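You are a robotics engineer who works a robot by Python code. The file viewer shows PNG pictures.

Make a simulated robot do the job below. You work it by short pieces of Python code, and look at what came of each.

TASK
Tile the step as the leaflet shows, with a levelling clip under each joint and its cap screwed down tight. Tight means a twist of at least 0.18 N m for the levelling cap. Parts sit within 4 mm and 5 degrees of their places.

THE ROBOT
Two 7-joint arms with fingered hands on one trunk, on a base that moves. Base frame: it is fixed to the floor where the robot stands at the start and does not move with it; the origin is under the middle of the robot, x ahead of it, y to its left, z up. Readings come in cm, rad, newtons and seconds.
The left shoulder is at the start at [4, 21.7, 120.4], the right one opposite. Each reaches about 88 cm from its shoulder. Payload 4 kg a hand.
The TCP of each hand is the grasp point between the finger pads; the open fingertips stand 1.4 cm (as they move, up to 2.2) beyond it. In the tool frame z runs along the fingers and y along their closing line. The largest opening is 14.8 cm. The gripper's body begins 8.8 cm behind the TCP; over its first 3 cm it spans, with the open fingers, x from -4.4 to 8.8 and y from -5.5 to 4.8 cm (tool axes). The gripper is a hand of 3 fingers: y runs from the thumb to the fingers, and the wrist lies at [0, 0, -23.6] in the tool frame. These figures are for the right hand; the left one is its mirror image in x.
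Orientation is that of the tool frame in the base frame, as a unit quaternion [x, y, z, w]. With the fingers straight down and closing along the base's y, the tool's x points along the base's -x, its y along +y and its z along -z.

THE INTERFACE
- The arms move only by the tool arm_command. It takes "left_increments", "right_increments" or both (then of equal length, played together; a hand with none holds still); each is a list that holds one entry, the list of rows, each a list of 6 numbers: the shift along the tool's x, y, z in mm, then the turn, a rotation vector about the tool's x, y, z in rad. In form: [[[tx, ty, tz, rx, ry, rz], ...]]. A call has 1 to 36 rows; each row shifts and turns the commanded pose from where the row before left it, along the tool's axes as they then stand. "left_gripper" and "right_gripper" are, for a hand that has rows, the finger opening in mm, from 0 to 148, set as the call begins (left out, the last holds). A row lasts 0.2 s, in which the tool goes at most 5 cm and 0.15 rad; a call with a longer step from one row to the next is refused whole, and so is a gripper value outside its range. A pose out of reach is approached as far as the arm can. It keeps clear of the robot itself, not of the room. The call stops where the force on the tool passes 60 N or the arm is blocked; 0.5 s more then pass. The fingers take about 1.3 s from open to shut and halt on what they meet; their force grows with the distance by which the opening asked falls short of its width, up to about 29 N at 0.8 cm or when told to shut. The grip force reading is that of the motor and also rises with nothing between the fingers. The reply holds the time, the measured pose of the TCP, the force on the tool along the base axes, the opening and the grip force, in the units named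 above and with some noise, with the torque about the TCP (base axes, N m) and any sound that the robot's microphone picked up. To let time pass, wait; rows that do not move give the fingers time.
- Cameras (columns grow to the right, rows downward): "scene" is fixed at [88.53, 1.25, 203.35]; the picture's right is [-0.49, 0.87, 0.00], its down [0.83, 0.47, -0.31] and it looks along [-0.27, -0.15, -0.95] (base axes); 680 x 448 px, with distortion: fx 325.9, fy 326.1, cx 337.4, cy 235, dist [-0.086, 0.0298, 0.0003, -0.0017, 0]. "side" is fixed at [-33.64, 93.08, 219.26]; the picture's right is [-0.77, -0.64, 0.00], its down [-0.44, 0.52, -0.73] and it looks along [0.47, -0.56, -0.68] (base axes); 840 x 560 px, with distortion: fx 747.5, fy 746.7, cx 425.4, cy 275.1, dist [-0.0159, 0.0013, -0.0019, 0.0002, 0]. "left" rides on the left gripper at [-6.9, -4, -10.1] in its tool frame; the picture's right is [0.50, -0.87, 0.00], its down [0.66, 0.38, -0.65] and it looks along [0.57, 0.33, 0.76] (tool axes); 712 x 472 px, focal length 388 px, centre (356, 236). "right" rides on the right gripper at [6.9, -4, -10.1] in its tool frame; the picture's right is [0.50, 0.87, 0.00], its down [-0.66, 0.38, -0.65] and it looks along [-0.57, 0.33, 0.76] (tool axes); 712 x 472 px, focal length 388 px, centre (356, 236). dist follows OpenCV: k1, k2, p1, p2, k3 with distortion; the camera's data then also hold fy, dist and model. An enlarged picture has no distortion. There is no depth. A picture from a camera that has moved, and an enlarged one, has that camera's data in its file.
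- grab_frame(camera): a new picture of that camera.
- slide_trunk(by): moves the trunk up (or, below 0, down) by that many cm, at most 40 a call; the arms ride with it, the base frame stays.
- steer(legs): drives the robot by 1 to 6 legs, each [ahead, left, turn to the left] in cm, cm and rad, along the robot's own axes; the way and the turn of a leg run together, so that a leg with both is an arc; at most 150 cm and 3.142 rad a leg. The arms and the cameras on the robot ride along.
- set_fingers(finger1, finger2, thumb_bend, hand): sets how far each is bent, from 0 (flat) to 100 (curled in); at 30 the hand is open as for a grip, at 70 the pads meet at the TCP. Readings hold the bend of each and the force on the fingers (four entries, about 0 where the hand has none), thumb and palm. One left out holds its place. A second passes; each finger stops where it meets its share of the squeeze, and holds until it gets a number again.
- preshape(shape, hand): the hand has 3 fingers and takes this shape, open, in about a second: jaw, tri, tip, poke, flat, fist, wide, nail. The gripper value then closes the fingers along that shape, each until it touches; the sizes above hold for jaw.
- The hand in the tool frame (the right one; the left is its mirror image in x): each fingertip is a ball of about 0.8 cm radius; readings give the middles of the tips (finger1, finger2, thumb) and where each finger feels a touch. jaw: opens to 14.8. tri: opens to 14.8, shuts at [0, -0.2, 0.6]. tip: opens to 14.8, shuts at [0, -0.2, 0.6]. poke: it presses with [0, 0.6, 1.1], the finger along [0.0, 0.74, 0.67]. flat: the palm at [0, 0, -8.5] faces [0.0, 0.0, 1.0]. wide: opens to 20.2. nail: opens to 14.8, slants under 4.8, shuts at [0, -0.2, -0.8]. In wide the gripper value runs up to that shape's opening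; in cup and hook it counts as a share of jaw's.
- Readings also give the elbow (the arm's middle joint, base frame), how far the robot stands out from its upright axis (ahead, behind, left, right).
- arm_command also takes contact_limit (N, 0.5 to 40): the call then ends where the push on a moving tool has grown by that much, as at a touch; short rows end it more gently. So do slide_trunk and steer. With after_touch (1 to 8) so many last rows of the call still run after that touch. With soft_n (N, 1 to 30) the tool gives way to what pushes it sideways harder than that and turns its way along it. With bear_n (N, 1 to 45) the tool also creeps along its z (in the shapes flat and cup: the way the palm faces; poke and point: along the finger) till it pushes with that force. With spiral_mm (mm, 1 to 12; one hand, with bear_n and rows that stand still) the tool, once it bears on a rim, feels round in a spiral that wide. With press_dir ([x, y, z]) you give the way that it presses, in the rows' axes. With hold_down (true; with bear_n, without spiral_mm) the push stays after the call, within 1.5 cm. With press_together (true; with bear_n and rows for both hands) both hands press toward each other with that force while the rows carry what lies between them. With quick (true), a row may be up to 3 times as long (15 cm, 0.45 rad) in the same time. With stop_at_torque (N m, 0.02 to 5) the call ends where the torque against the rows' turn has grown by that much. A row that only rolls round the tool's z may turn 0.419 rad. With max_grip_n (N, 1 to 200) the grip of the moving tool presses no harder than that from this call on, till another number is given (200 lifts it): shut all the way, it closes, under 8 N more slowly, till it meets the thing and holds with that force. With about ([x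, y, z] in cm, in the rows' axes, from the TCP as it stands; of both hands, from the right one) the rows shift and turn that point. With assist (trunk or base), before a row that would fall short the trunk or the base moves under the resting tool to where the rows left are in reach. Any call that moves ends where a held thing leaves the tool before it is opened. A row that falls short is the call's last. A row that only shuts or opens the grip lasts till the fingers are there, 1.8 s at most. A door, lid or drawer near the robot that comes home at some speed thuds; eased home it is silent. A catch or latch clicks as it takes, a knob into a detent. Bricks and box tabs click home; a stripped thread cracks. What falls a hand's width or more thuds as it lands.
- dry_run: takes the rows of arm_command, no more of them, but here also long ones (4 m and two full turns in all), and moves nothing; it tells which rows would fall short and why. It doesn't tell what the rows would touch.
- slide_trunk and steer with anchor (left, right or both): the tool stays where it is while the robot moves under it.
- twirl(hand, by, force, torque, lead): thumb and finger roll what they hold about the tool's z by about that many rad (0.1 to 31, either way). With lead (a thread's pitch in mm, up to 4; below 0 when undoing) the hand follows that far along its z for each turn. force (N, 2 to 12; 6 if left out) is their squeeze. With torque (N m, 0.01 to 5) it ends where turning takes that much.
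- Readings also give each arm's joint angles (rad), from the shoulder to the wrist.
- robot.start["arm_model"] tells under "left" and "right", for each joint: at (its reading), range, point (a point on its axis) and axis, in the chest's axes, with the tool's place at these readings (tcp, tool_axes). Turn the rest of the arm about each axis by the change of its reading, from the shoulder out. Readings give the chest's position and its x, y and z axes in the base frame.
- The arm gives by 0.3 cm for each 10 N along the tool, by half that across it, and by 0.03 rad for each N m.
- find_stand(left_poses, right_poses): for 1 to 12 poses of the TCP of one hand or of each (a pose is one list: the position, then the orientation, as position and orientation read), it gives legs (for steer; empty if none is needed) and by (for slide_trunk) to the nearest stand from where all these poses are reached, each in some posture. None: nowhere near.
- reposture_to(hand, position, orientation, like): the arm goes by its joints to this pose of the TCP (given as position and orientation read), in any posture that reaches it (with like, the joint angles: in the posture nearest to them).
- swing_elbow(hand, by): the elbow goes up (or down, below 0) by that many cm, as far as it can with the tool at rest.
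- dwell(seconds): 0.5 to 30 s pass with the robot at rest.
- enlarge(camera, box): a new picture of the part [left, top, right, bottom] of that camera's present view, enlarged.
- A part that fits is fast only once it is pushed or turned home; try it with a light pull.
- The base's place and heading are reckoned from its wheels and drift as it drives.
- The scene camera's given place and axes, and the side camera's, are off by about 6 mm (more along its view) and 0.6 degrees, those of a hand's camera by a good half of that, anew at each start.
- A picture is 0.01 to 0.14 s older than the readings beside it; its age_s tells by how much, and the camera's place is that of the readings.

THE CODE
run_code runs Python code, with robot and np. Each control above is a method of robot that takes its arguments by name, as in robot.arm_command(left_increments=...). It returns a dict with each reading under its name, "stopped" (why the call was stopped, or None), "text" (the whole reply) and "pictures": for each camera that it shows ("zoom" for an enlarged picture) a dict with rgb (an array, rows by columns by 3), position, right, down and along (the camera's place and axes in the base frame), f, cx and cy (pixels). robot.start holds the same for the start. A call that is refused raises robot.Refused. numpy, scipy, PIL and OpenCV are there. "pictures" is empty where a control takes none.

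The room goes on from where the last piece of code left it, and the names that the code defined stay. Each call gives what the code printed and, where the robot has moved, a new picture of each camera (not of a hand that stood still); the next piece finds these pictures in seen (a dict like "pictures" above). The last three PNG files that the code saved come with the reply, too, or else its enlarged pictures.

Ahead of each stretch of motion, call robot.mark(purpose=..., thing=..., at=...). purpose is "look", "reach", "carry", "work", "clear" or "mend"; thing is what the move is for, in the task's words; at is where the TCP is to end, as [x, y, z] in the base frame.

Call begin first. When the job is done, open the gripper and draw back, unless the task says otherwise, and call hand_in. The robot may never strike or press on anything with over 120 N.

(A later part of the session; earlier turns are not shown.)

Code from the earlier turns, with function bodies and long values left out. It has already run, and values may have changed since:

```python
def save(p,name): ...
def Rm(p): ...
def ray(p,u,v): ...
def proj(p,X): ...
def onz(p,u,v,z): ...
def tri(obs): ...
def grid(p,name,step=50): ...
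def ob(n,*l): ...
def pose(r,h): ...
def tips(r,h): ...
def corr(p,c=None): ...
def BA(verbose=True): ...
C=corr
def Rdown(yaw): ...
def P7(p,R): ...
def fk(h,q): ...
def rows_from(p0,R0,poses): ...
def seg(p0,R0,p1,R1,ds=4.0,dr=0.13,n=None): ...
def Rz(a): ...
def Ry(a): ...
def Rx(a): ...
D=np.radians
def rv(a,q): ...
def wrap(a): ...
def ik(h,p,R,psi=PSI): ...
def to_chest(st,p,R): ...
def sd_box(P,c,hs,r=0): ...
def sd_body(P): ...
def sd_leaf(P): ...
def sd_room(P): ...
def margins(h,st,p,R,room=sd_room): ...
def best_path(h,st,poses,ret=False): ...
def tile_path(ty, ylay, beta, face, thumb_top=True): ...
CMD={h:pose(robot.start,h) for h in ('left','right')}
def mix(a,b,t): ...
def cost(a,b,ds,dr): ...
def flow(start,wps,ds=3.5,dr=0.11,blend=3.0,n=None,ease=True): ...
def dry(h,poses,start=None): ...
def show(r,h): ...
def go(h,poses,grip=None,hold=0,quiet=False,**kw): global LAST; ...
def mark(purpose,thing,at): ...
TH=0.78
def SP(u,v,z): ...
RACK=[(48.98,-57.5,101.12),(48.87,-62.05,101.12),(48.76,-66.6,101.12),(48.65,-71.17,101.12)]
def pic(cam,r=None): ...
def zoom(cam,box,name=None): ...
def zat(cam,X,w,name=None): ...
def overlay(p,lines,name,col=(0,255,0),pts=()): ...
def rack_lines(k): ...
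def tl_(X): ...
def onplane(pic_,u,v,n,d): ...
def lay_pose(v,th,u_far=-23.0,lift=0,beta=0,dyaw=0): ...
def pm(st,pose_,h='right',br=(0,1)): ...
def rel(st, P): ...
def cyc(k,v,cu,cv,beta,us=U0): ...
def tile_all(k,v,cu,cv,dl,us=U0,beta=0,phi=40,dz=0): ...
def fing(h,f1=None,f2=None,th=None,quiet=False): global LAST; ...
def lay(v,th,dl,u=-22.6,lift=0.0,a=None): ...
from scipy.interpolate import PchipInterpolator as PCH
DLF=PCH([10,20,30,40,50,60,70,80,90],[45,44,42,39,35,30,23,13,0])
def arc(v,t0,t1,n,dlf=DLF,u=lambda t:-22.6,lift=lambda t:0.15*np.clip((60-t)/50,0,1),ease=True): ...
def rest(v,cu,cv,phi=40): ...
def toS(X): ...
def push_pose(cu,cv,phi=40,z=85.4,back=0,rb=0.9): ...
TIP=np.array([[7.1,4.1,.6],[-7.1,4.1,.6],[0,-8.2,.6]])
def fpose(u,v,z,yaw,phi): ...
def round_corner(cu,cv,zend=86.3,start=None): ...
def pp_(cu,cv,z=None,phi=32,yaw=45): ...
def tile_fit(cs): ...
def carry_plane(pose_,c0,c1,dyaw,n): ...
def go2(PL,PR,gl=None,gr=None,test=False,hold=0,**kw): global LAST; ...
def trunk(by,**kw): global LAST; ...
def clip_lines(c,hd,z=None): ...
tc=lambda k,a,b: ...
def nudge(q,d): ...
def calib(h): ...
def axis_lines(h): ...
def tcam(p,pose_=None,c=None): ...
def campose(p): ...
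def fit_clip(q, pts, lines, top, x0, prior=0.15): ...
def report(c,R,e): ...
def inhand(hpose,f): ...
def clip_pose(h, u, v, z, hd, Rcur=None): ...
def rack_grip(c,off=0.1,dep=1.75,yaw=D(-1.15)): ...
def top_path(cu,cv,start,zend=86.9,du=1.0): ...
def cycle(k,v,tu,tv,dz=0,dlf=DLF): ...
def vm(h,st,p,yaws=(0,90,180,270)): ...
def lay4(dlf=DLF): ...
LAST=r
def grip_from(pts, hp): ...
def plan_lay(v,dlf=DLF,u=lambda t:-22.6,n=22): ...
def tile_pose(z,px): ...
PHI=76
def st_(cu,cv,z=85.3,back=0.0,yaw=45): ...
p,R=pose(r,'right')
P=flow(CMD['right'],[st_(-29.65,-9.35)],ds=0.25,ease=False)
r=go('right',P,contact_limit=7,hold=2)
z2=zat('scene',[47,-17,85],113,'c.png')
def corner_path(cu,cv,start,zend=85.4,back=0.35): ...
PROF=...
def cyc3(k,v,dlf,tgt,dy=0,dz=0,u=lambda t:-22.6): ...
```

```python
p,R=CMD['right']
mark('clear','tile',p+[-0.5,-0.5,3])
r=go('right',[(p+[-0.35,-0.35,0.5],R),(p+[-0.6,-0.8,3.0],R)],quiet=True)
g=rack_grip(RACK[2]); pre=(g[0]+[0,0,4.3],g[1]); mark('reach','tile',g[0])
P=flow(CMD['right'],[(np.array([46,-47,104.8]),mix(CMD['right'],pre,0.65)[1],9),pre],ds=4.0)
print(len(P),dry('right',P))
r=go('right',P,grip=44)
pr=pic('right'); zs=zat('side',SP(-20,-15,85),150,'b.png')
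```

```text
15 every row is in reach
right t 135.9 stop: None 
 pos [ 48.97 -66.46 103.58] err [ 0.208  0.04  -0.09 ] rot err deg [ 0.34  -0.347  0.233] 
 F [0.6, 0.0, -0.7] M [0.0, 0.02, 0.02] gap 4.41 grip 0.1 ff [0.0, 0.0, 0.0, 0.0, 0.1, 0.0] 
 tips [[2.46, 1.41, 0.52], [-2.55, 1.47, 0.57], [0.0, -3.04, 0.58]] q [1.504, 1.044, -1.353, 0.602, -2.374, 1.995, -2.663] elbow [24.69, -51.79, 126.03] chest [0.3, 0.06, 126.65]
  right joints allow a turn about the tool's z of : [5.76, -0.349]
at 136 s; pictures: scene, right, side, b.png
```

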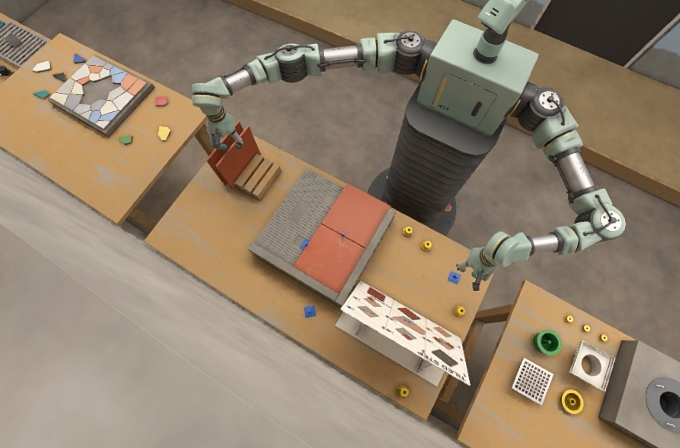

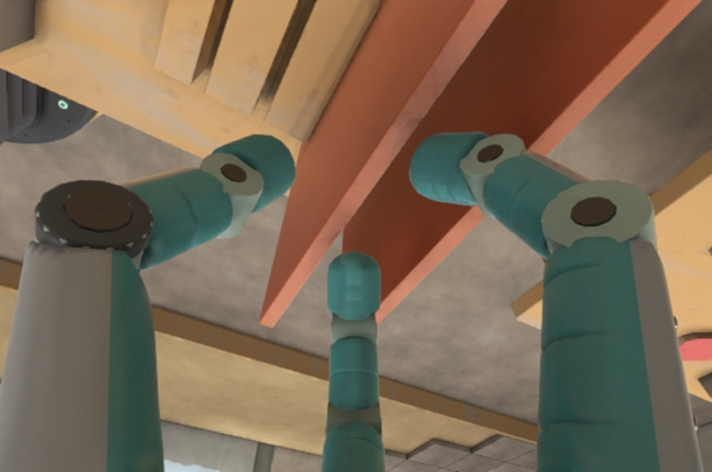

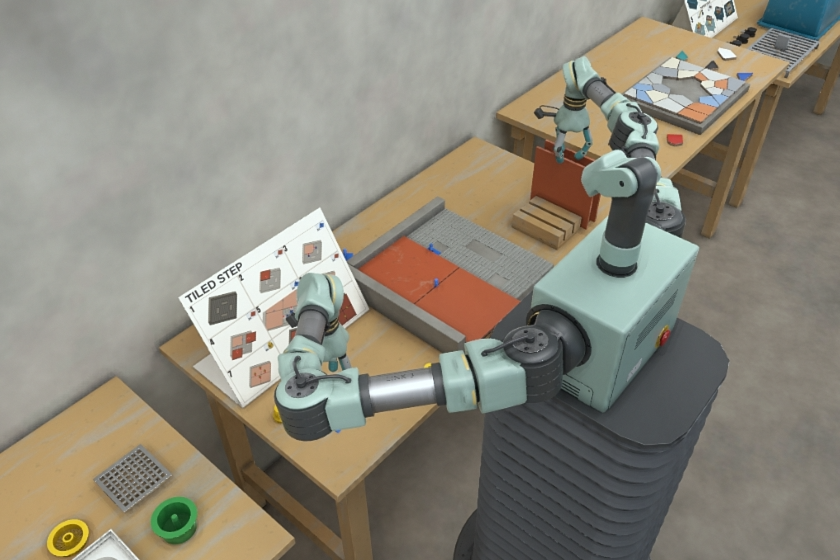

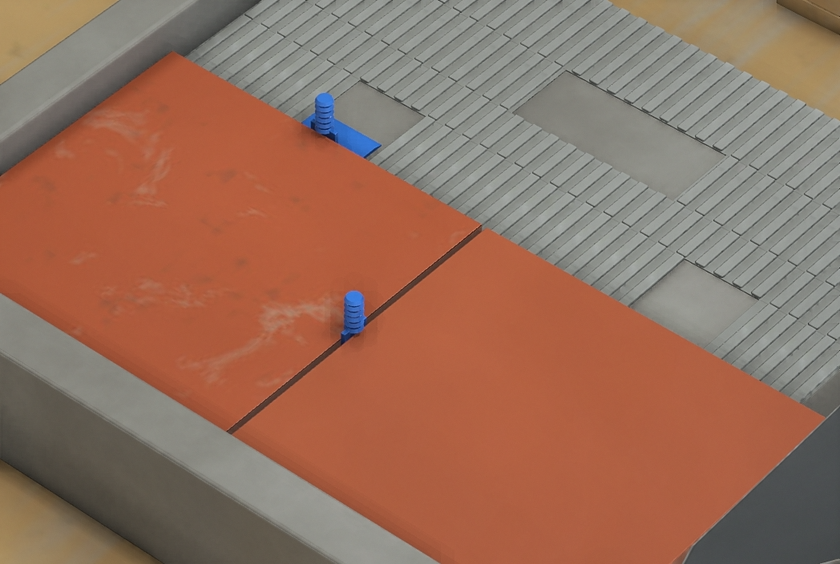

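```python
q=tcam(pr); e=np.array([onz(q,u,v,2.45)[:2] for u,v in [(260,323),(273,327),(474,0),(507,0)]]); print(e)
ym=e[:,1].mean(); xc=e[:2,0].mean()+9.9; print(ym,xc)
p,R=CMD['right']; ex=R[:,0]; ey=R[:,1]
pg=p+xc*ex+(ym-0.1)*ey+[0,0,-4.25]
P=flow(CMD['right'],[(pg+[0,0,3.0],R,0.8),(pg+[0,0,0.2],R,0.3),(pg-0.6*ey,R)],ds=1.1)
r=go('right',P)
r=fing('right',58,58,93)
```

```text
[[-9.947 -0.011]
 [-9.936  0.702]
 [ 6.686 -0.068]
 [ 7.132  0.715]]
0.33448890922849595 -0.04178900018303722
right t 138.2 stop: None 
 pos [ 48.95 -65.96  99.32] err [ 0.222  0.174 -0.1  ] rot err deg [ 0.34  -0.347  0.233] 
 F [0.7, -0.5, 0.1] M [-0.01, 0.04, 0.01] gap 4.4 grip 0.1 ff [0.3, 0.2, 0.0, 0.0, 0.0, 0.0] 
 tips [[2.65, 1.53, 0.47], [-2.55, 1.47, 0.57], [0.0, -3.04, 0.58]] q [1.388, 1.045, -1.304, 0.628, -2.309, 1.888, -2.588] elbow [24.62, -51.71, 123.77] chest [0.32, 0.06, 126.65]
  right joints allow a turn about the tool's z of : [5.76, -0.349]
right t 139.7 stop: None 
 pos [ 49.07 -66.13  99.28] err [ 0.342  0.004 -0.14 ] rot err deg [-0.233 -0.341  0.233] 
 F [-0.6, -1.4, 0.7] M [-0.25, -0.03, -0.01] gap 1.89 grip 24.8 ff [13.3, 12.8, 0.0, 0.1, 24.8, 0.0] 
 tips [[2.68, 2.15, 0.61], [-2.69, 2.21, 0.65], [0.02, 0.47, -0.38]] q [1.386, 1.051, -1.304, 0.641, -2.313, 1.883, -2.578] elbow [24.48, -51.56, 123.81] chest [0.3, 0.04, 126.65]
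  left_mean force : [-0.1, -0.21, 0.02]
  right_mean force : [-0.17, -0.85, 0.12]
  right_touch : [[2.65, 1.69, 0.7], [-2.71, 1.62, 0.55], [-0.04, 0.93, -0.31]]
 bend [55.0, 55.0, 79.0]
at 140 s; pictures: scene, right, side
```

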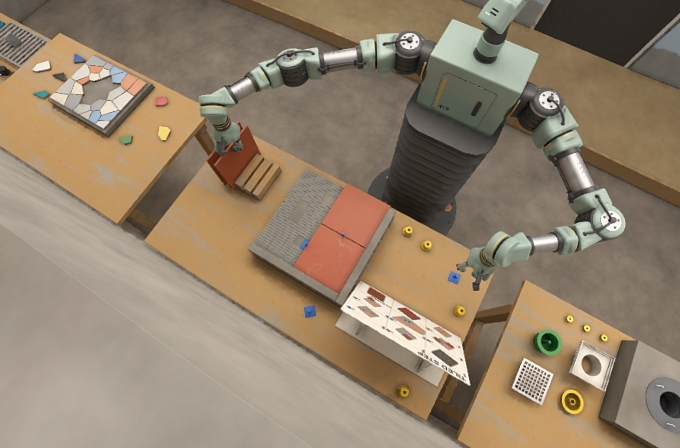

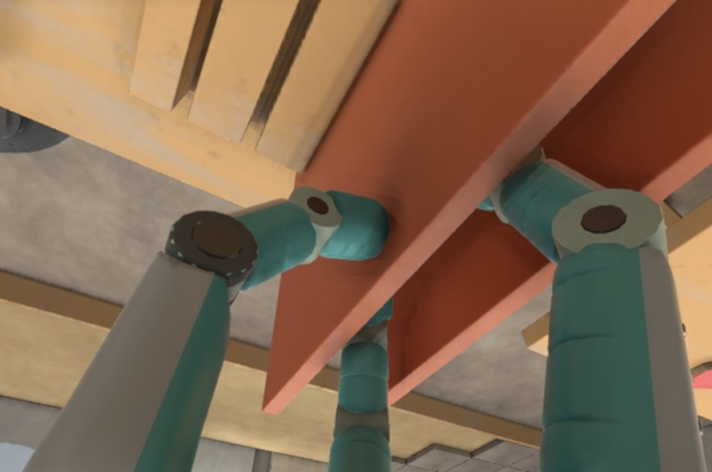

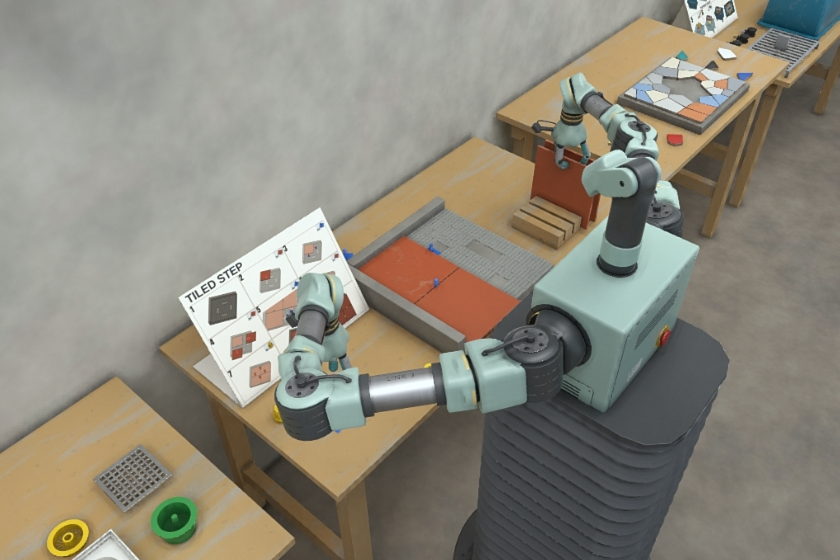

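```python
V=-32.8; GR=dict(piv=np.array([0,-0.8,18.1]),a=9.0); A_,B_=plan_lay(V)
mark('carry','tile',lay(V,90,0)[0])
p,R=CMD['right']
P=flow(CMD['right'],[(p+[0,0.8,1.0],R,0.8),(p+[0,1.0,6.2],R,1.2),(*A_[0],3),lay(V,9,45,lift=1.0)],ds=2.2,dr=0.075)
print(len(P),dry('right',P)); print(np.array([pp+RR@GR['piv'] for pp,RR in P])[:8])
r=go('right',P)
z1=zat('side',[51,-40,94],170,'b.png'); z2=zat('scene',[51,-40,94],113,'c.png'); pr=pic('right')
```

```text
17 every row is in reach
[[ 48.744 -64.679  82.255]
 [ 48.744 -64.457  84.315]
 [ 48.744 -64.372  86.396]
 [ 48.922 -62.941  87.501]
 [ 49.187 -60.874  87.473]
 [ 49.451 -58.81   87.446]
 [ 49.715 -56.749  87.418]
 [ 49.977 -54.692  87.39 ]]
right t 143.6 stop: None 
 pos [ 51.39 -39.74 103.45] err [ 0.055  0.071 -0.03 ] rot err deg [ 0.211 -0.09   0.344] 
 F [-0.7, -0.3, -6.3] M [0.01, 0.01, -0.02] gap 1.88 grip 26.1 ff [12.9, 13.4, 0.1, 0.0, 25.2, 0.0] 
 tips [[2.69, 2.25, 0.57], [-2.66, 2.36, 0.56], [0.0, 0.62, -0.54]] q [1.3, 0.986, -1.121, 1.555, -2.524, 2.232, -1.047] elbow [26.08, -50.68, 121.96] chest [0.31, -0.04, 126.45]
  right_touch : [[2.75, 1.84, 0.45], [-2.64, 1.83, 0.53], [-0.03, 1.02, 0.12]]
  right joints allow a turn about the tool's z of : [4.189, -2.094]
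at 144 s; pictures: scene, right, side, b.png, c.png
```

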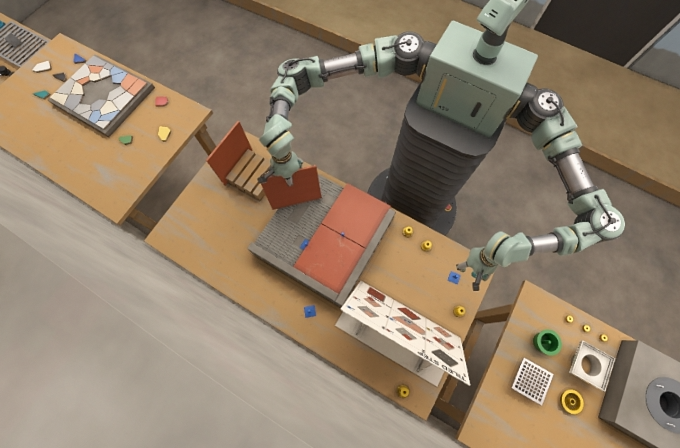

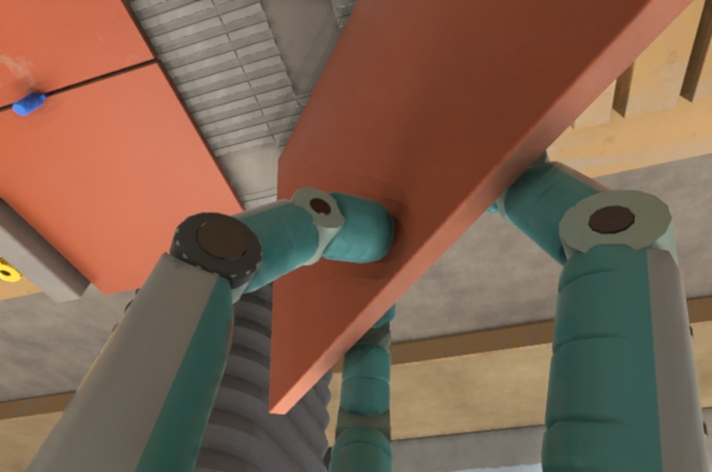

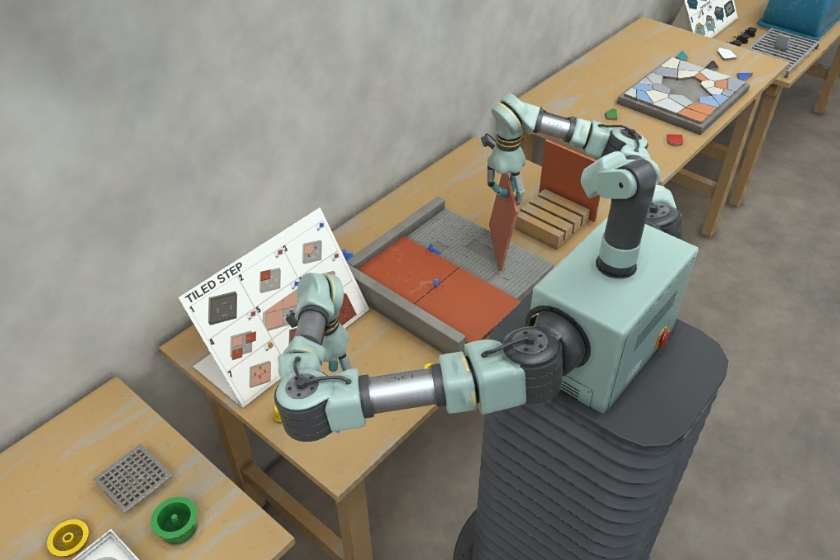

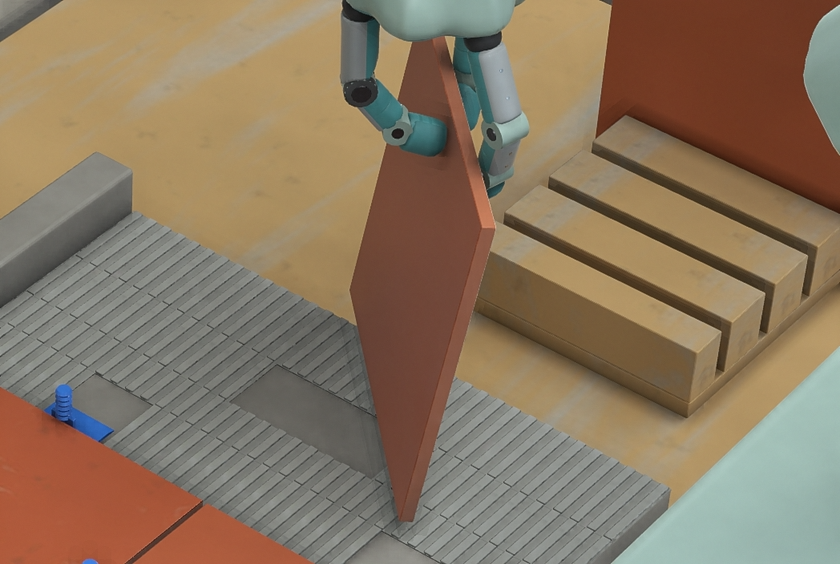

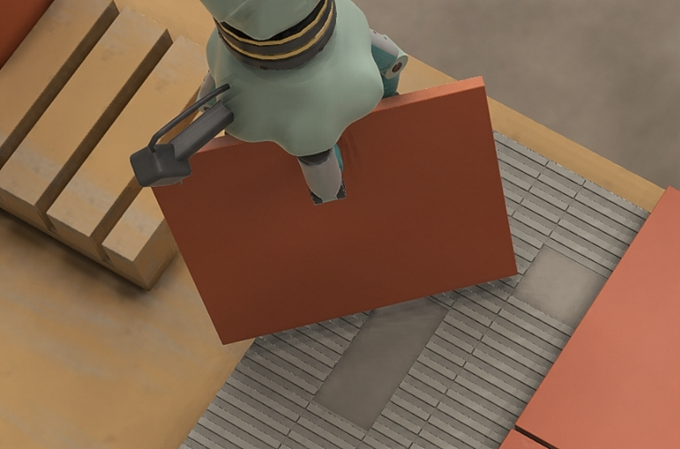

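```python
def grip_from2(nt,nb,fb,hp):
    p,R=hp; nt,nb,fb=[R.T@(x-p) for x in (nt,nb,fb)]; print('tool',nt,nb,fb)
    d=nb-nt; a=np.degrees(np.arctan2(-d[1],d[2])); L=np.linalg.norm(d); d/=L; n=np.array([0,d[2],-d[1]])
    piv=(fb+nb)/2+n*TH+d*(19.9-L)/2; print('a',a,'L',L,'piv',piv); return dict(piv=piv,a=a)
pts=[tri([(C(z1),*a_),(C(z2),*b_)]) for a_,b_ in [((481,229),(484,86)),((400,520),(517,273)),((350,290),(222,345))]]; print(pts)
hp_=((pose(LAST,'right')[0]+campose(pr)[0]+CMD['right'][0])/3,campose(pr)[1]); print(hp_[0])
GR=grip_from2(*[x[0] for x in pts],hp_)
CMD['right']=(hp_[0],CMD['right'][1]); a=GR['a']
l0=lay(V,a,float(DLF(a)),lift=0.1)
P=[mix(CMD['right'],l0,0.6),l0]+arc(V,a,90,23,lift=lambda t:0.1*np.clip((60-t)/50,0,1))
res=dry('right',P+corner_path(-32.6,V,P[-1])[3::2]+[st_(-32.6,V),st_(-9.5,-29.6)]); print(res)
if 'every' in res:
    r=go('right',P); p,R=pose(r,'right'); print('pivot',toS(p+R@GR['piv']))
    z2=zat('scene',[44,-37,85],113,'c.png')
```

```text
[(array([ 43.417, -33.535, 105.182]), [0.04, 0.04]), (array([ 45.43 , -31.407,  85.743]), [0.04, 0.04]), (array([ 59.24 , -45.78 ,  85.555]), [0.03, 0.03])]
[ 51.364 -39.751 103.443]
tool [-9.995  1.385 -1.734] [-10.101  -1.439  17.721] [ 9.831 -1.377 17.883]
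a 8.257398198528664 L 19.659197642104026 piv [-0.136 -0.653 18.033]
every row is in reach
right t 149.4 stop: None 
 pos [ 34.19 -38.96  86.4 ] err [0.215 0.011 0.077] rot err deg [-0.139 -0.285  0.268] 
 F [1.1, -1.6, 0.8] M [-0.05, 0.07, 0.02] gap 1.85 grip 29.0 ff [14.0, 14.4, 0.0, 0.0, 29.3, 0.1] 
 tips [[2.69, 2.41, 0.66], [-2.56, 2.33, 0.59], [0.0, 0.62, -0.54]] q [-0.531, 0.003, 0.597, 1.97, -1.632, 0.614, -1.583] elbow [-12.43, -23.44, 94.02] chest [0.03, 0.12, 126.71]
  right_touch : [[2.77, 1.91, 0.51], [-2.59, 1.81, 0.51], [0.02, 1.13, 0.08]]
  right joints allow a turn about the tool's z of : [2.443, -1.396]
pivot [-22.377 -32.704  84.546]
at 149 s; pictures: scene, right, side, c.png
```

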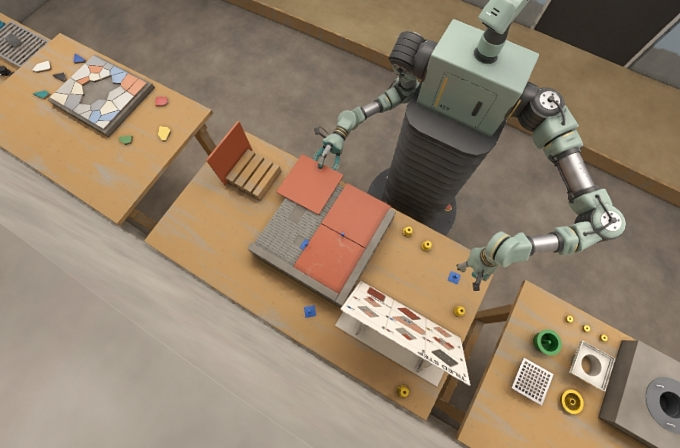

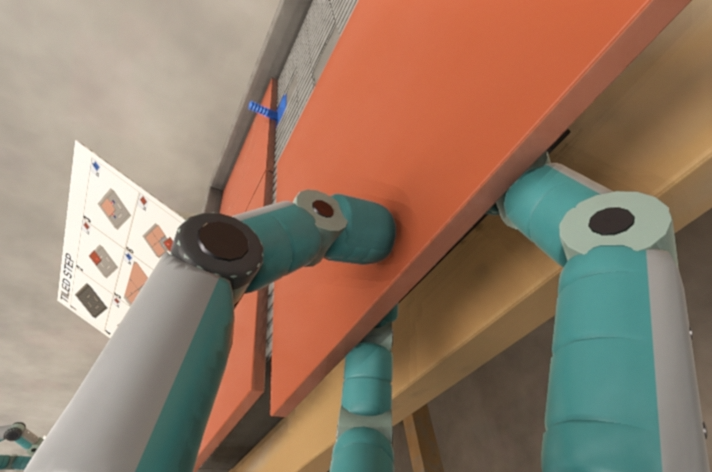

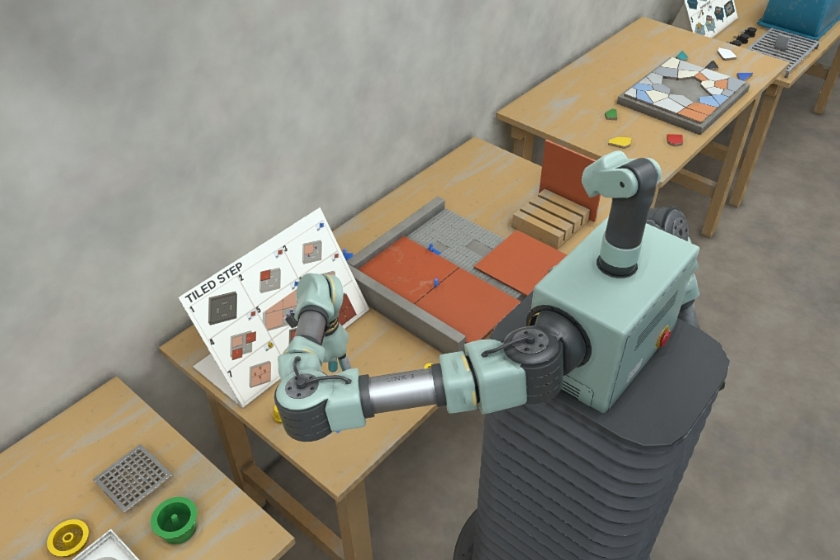

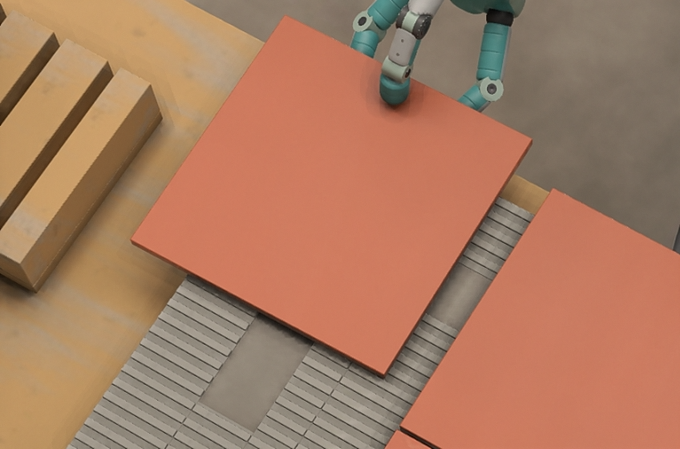

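```python
(cu,cv),ang=tile_pose(z2,[(286,15),(532,139),(385,372),(132,240)])
CMD['right']=(CMD['right'][0]+[0.15,0,0.05],CMD['right'][1])
P=corner_path(cu,cv,CMD['right'],zend=85.35,back=0.2)
for pp,RR in P[2:]:
    t=pp+TIP@RR.T; print(toS(t[0])-[cu,cv,0],toS(t[1])-[cu,cv,0],toS(t[2])-[cu,cv,0])
res=dry('right',P+[st_(-11.2,-30.9),st_(-9.5,-29.6)]); print(len(P),res)
```

```text
[[-42.353 -42.736]
 [-42.702 -22.943]
 [-23.004 -22.61 ]
 [-22.468 -42.337]] centre [-32.632 -32.656] angle 1.17
[-9.057 -7.52  82.416] [-9.194  6.679 82.414] [-7.256 -0.401 94.572]
[-11.423  -7.788  82.757] [-11.816   6.406  82.756] [-9.563 -0.633 94.883]
[-12.042  -9.167  83.669] [-13.729   4.933  83.632] [-10.453  -1.795  95.704]
[-11.489 -10.805  84.681] [-14.758   3.013  84.643] [-10.325  -3.201  96.619]
[-10.636 -11.895  85.464] [-15.298   1.517  85.372] [-9.607 -3.941 97.184]
[ -9.381 -12.151  85.86 ] [-15.075   0.856  85.639] [-8.066 -3.632 97.147]
[ -8.069 -12.277  86.189] [-14.719   0.267  85.917] [-6.488 -3.168 96.97 ]
[ -6.745 -12.383  86.502] [-14.315  -0.371  86.278] [-4.986 -2.69  96.732]
[ -5.452 -12.452  86.773] [-13.86   -1.009  86.676] [-3.564 -2.172 96.389]
[ -4.513 -12.365  86.827] [-13.416  -1.303  86.764] [-2.273 -1.398 95.568]
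[ -3.851 -12.158  86.748] [-13.008  -1.306  86.63 ] [-1.147 -0.504 94.4  ]
[ -3.162 -11.925  86.689] [-12.566  -1.286  86.551] [-0.102  0.339 93.164]
[ -2.437 -11.665  86.647] [-12.083  -1.245  86.528] [ 0.859  1.122 91.875]
[ -1.677 -11.376  86.617] [-11.557  -1.177  86.554] [ 1.735  1.838 90.545]
[ -1.043 -11.077  86.276] [-11.081  -1.033  86.274] [ 2.376  2.378 89.271]
[ -0.81 -10.85  85.35] [-10.85  -0.81  85.35] [ 2.609  2.609 88.326]
18 every row is in reach
at 149 s; pictures: scene, side
```

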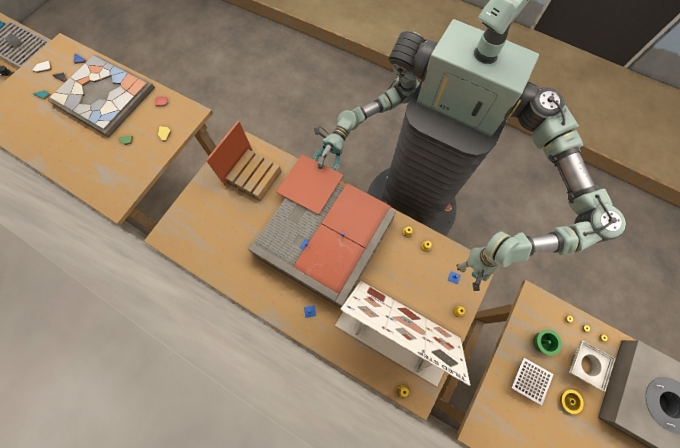

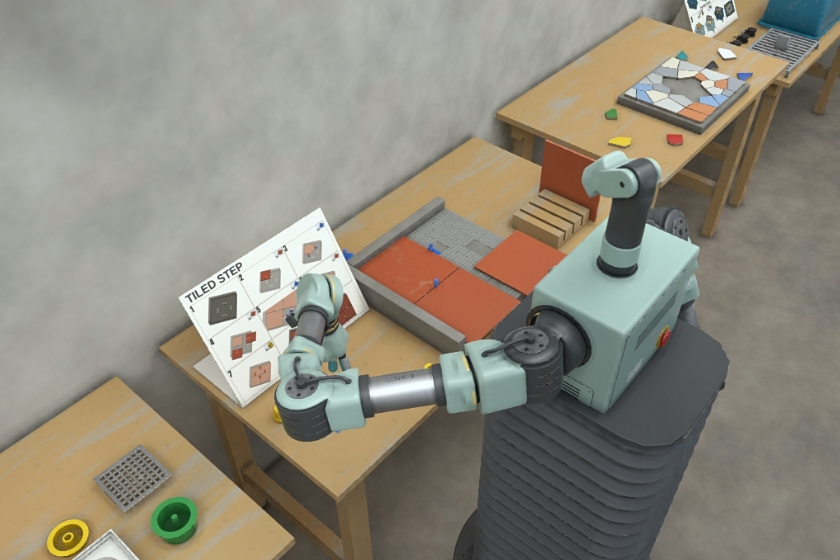

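```python
def st_(cu,cv,z=85.33,back=0.0,yaw=42):
    return fpose(cu-10.65-back+7.1*np.sin(D(yaw)),cv-10.65-back+7.1*np.cos(D(yaw)),z,yaw,PHI)
P=corner_path(cu,cv,CMD['right'],zend=85.35,back=0.25)
res=dry('right',P+[st_(-11.2,-30.9),st_(-9.5,-29.6)]); print(res)
if 'every' in res:
    mark('clear','tile',P[3][0]); r=go('right',P[0:4],grip=148,quiet=True)
    mark('reach','tile',P[-1][0]); r=go('right',P[4:])
    print([toS(t)-[cu,cv,0] for t in tips(r,'right')])
    z2=zat('scene',[44,-37,85],113,'c.png')
```

```text
every row is in reach
right t 156.4 stop: None 
 pos [ 38.64 -41.81  86.64] err [ 0.124  0.049 -0.284] rot err deg [ 0.227 -0.391  0.136] 
 F [0.4, -0.2, 0.1] M [0.02, -0.02, 0.03] gap 14.74 grip 0.1 ff [0.0, 0.0, 0.0, 0.0, 0.0, 0.0] 
 tips [[7.14, 4.1, 0.61], [-7.06, 4.12, 0.61], [-0.04, -8.26, 0.6]] q [0.089, 1.211, -0.342, 1.936, -2.353, 1.466, -0.686] elbow [7.91, -55.38, 113.17] chest [0.2, 0.02, 126.9]
  right joints allow a turn about the tool's z of : [4.189, -2.443]
[array([ -1.218, -10.865,  85.037]), array([-10.759,  -0.348,  85.011]), array([ 2.836,  2.491, 88.119])]
at 156 s; pictures: scene, right, side, c.png
```

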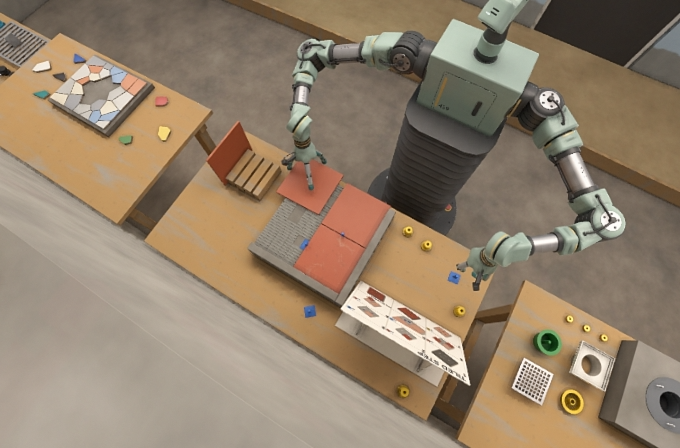

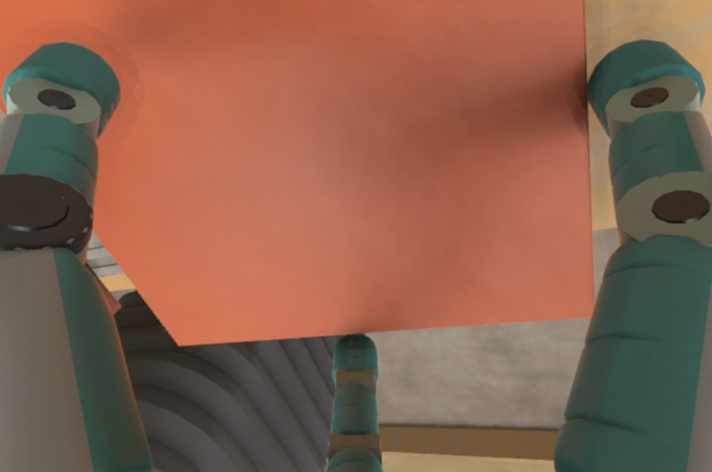

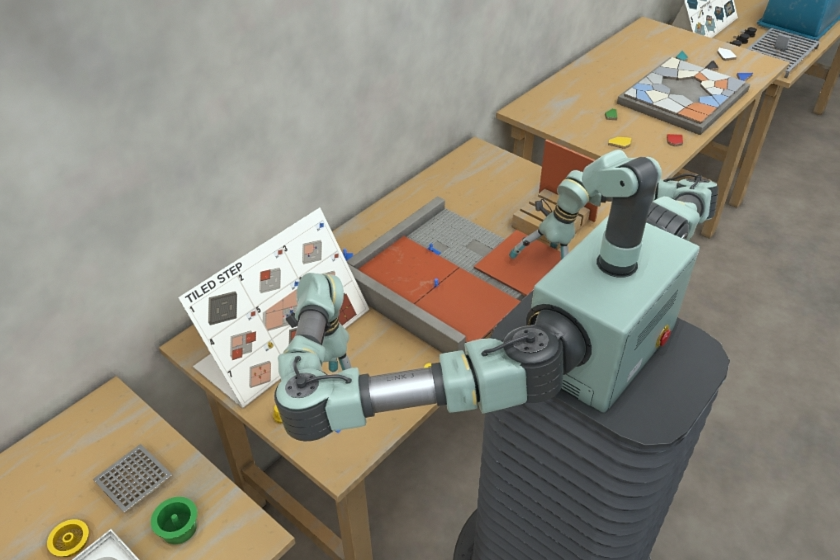

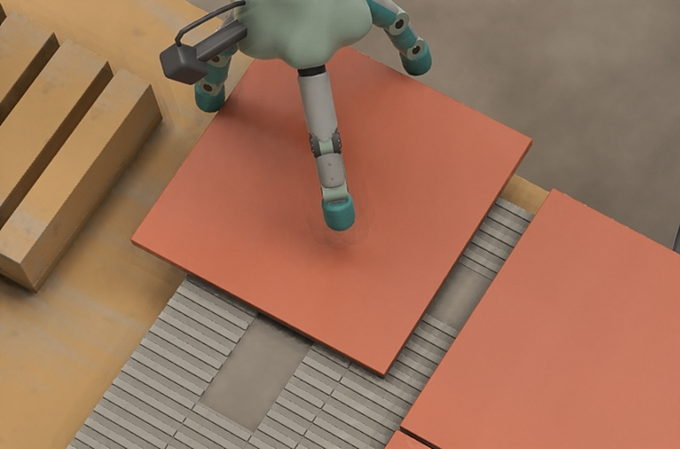

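```python
pc=campose(pic('right'))[0]; dz=(pc[2]+pose(LAST,'right')[0][2])/2-CMD['right'][0][2]; print(dz)
CMD['right']=(CMD['right'][0]+[0,0,dz],CMD['right'][1])
mark('work','tile',st_(-10,-30)[0])
P=flow(CMD['right'],[(*st_(cu+0.3,cv+0.05),0.3),st_(-11.0,-30.85)],ds=1.3)
r=go('right',P,hold=2)
print([toS(t) for t in tips(r,'right')])
z2=zat('scene',[63,-34,85],113,'c.png')
```

```text
-0.2353497405445779
right t 160.9 stop: None 
 pos [ 60.42 -40.21  87.17] err [-0.02   0.108  0.266] rot err deg [ 0.33  -0.438  0.142] 
 F [-2.6, -0.2, -0.3] M [-0.01, 0.02, 0.05] gap 14.73 grip 0.1 ff [0.2, 2.2, 0.0, 0.0, 0.1, 0.0] 
 tips [[7.14, 4.1, 0.61], [-7.16, 4.05, 0.61], [-0.04, -8.26, 0.6]] q [0.899, 0.73, -0.733, 1.058, -2.52, 1.674, -1.122] elbow [27.59, -44.23, 110.69] chest [0.24, 0.04, 126.85]
  left_mean force : [0.26, 0.2, -0.17]
  right_mean force : [-2.32, 0.0, -0.08]
  right_touch : [None, [-6.75, 3.58, 0.89], None]
  right joints allow a turn about the tool's z of : [4.189, -2.094]
[array([-12.111, -41.406,  85.554]), array([-21.67 , -30.77 ,  85.558]), array([ -8.061, -28.055,  88.664])]
at 161 s; pictures: scene, right, side, c.png
```

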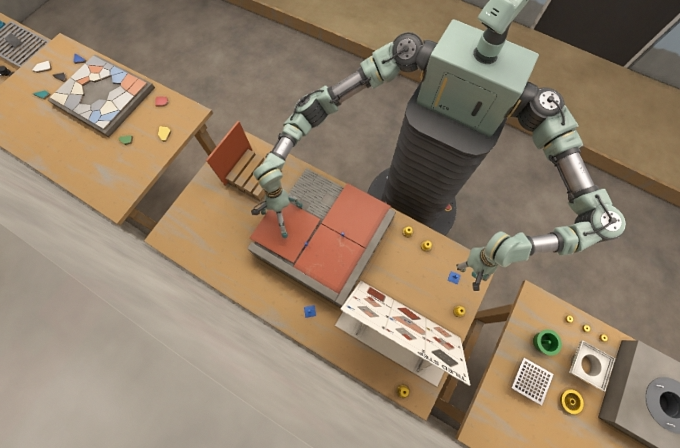

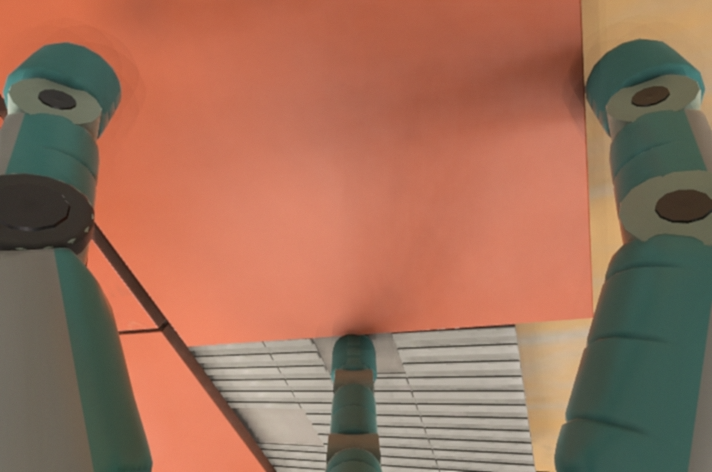

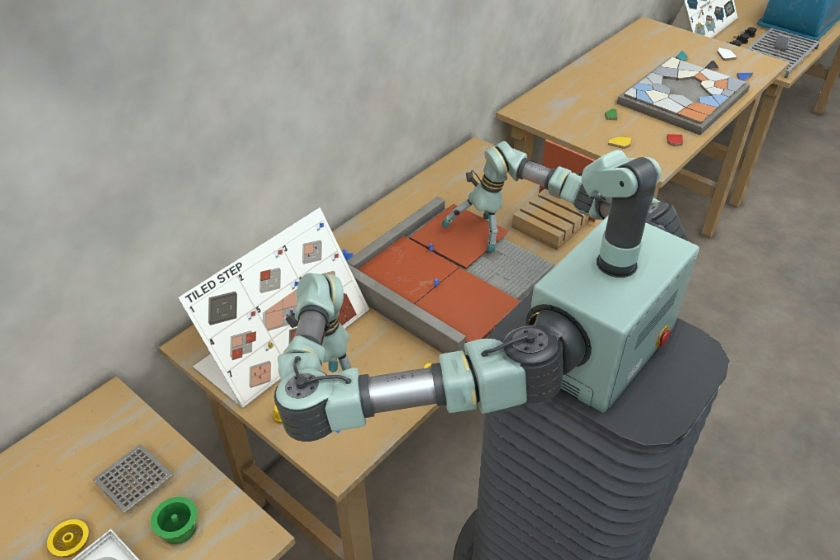

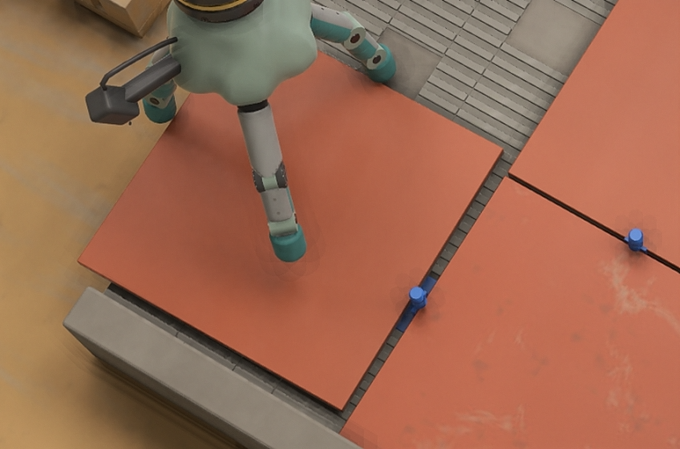

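```python
print([toS(onz(C(z2),u,v,85.17)) for u,v in [(503,151),(341,408),(79,261)]])
P=flow(CMD['right'],[(*st_(-10.9,-30.75,85.05),0.2),st_(-9.35,-29.35,85.05)],ds=0.25,ease=False)
r=go('right',P,contact_limit=8,hold=2)
z2=zat('scene',[63,-34,85],113,'c.png')
```

```text
[array([-21.337, -20.858,  85.17 ]), array([ -1.681, -20.588,  85.17 ]), array([ -1.208, -40.241,  85.17 ])]
right t 164.4 stop: stopped in row 12 (right hand): the force on the tool changed by as much as was asked; the commanded pose now lies on the row's line, as far along as the tool got 
 pos [ 61.7  -39.42  86.66] err [-0.425 -0.562  0.036] rot err deg [-0.526  0.456  0.182] 
 F [-6.2, -5.0, -0.3] M [-0.05, 0.09, 0.03] gap 14.73 grip 0.1 ff [4.6, 5.2, 0.1, 0.0, 0.0, 0.0] 
 tips [[7.14, 4.1, 0.61], [-7.34, 3.95, 0.51], [-0.04, -8.26, 0.6]] q [0.951, 0.674, -0.768, 0.958, -2.538, 1.667, -1.141] elbow [29.5, -42.89, 110.97] chest [0.11, -0.12, 126.74]
  left_mean force : [-0.16, 0.35, 0.0]
  right_mean force : [-6.74, -5.16, 1.76]
  right_touch : [[6.66, 3.63, 0.68], [-6.89, 3.57, 0.6], None]
  right joints allow a turn about the tool's z of : [4.189, -1.92]
  stopped in row 12 (right hand) : the force on the tool changed by as much as was asked; the commanded pose now lies on the row's line, as far along as the tool got
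at 164 s; pictures: scene, right, side, c.png
```

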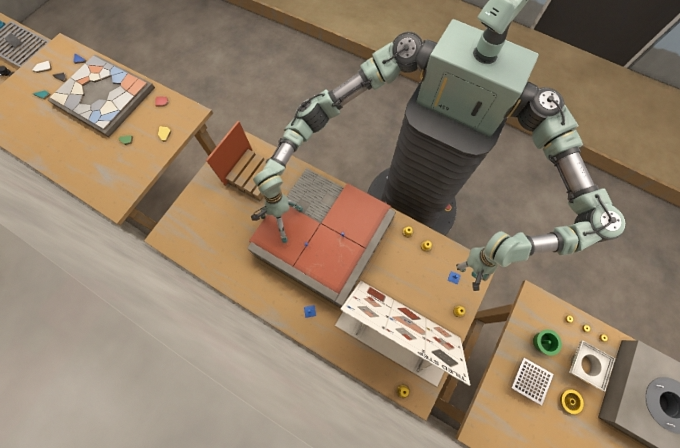

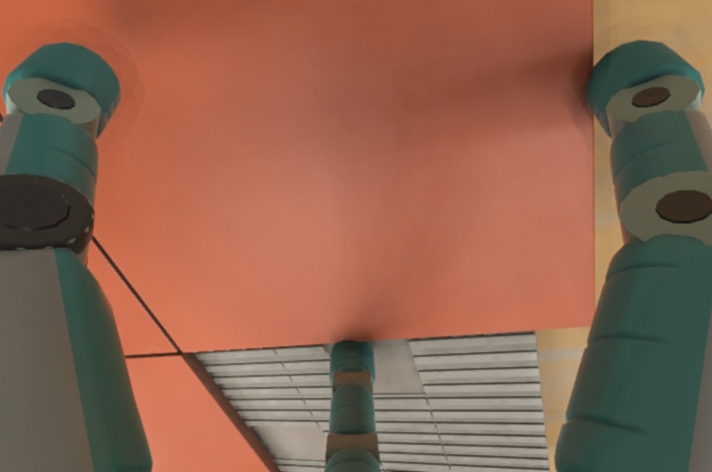

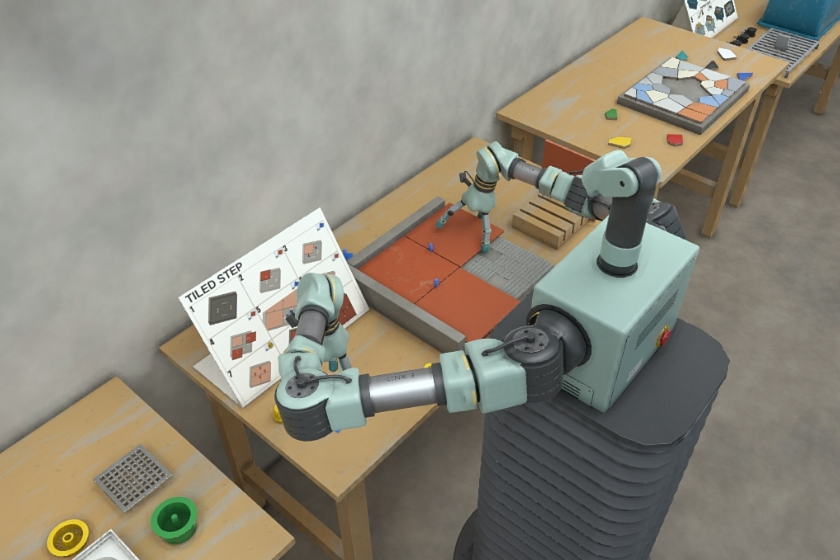

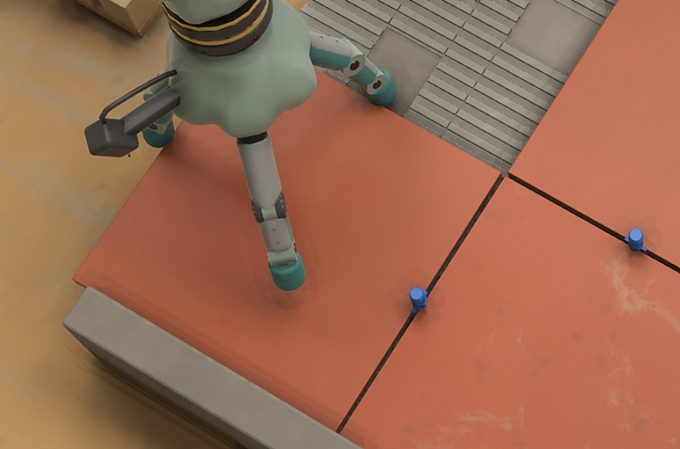

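```python
import inspect, time
from PIL import Image
a=robot.grab_frame(camera='scene'); b=robot.grab_frame(camera='side'); c=robot.grab_frame(camera='left')
Image.fromarray(a['pictures']['scene']['rgb']).resize((1360,896),Image.LANCZOS).save('s.png')
Image.fromarray(b['pictures']['side']['rgb']).resize((1260,840),Image.LANCZOS).save('d.png')
Image.fromarray(c['pictures']['left']['rgb']).save('l.png')
print(c['text'])
```

```text
taken
at 164 s; pictures: s.png, d.png, l.png
```

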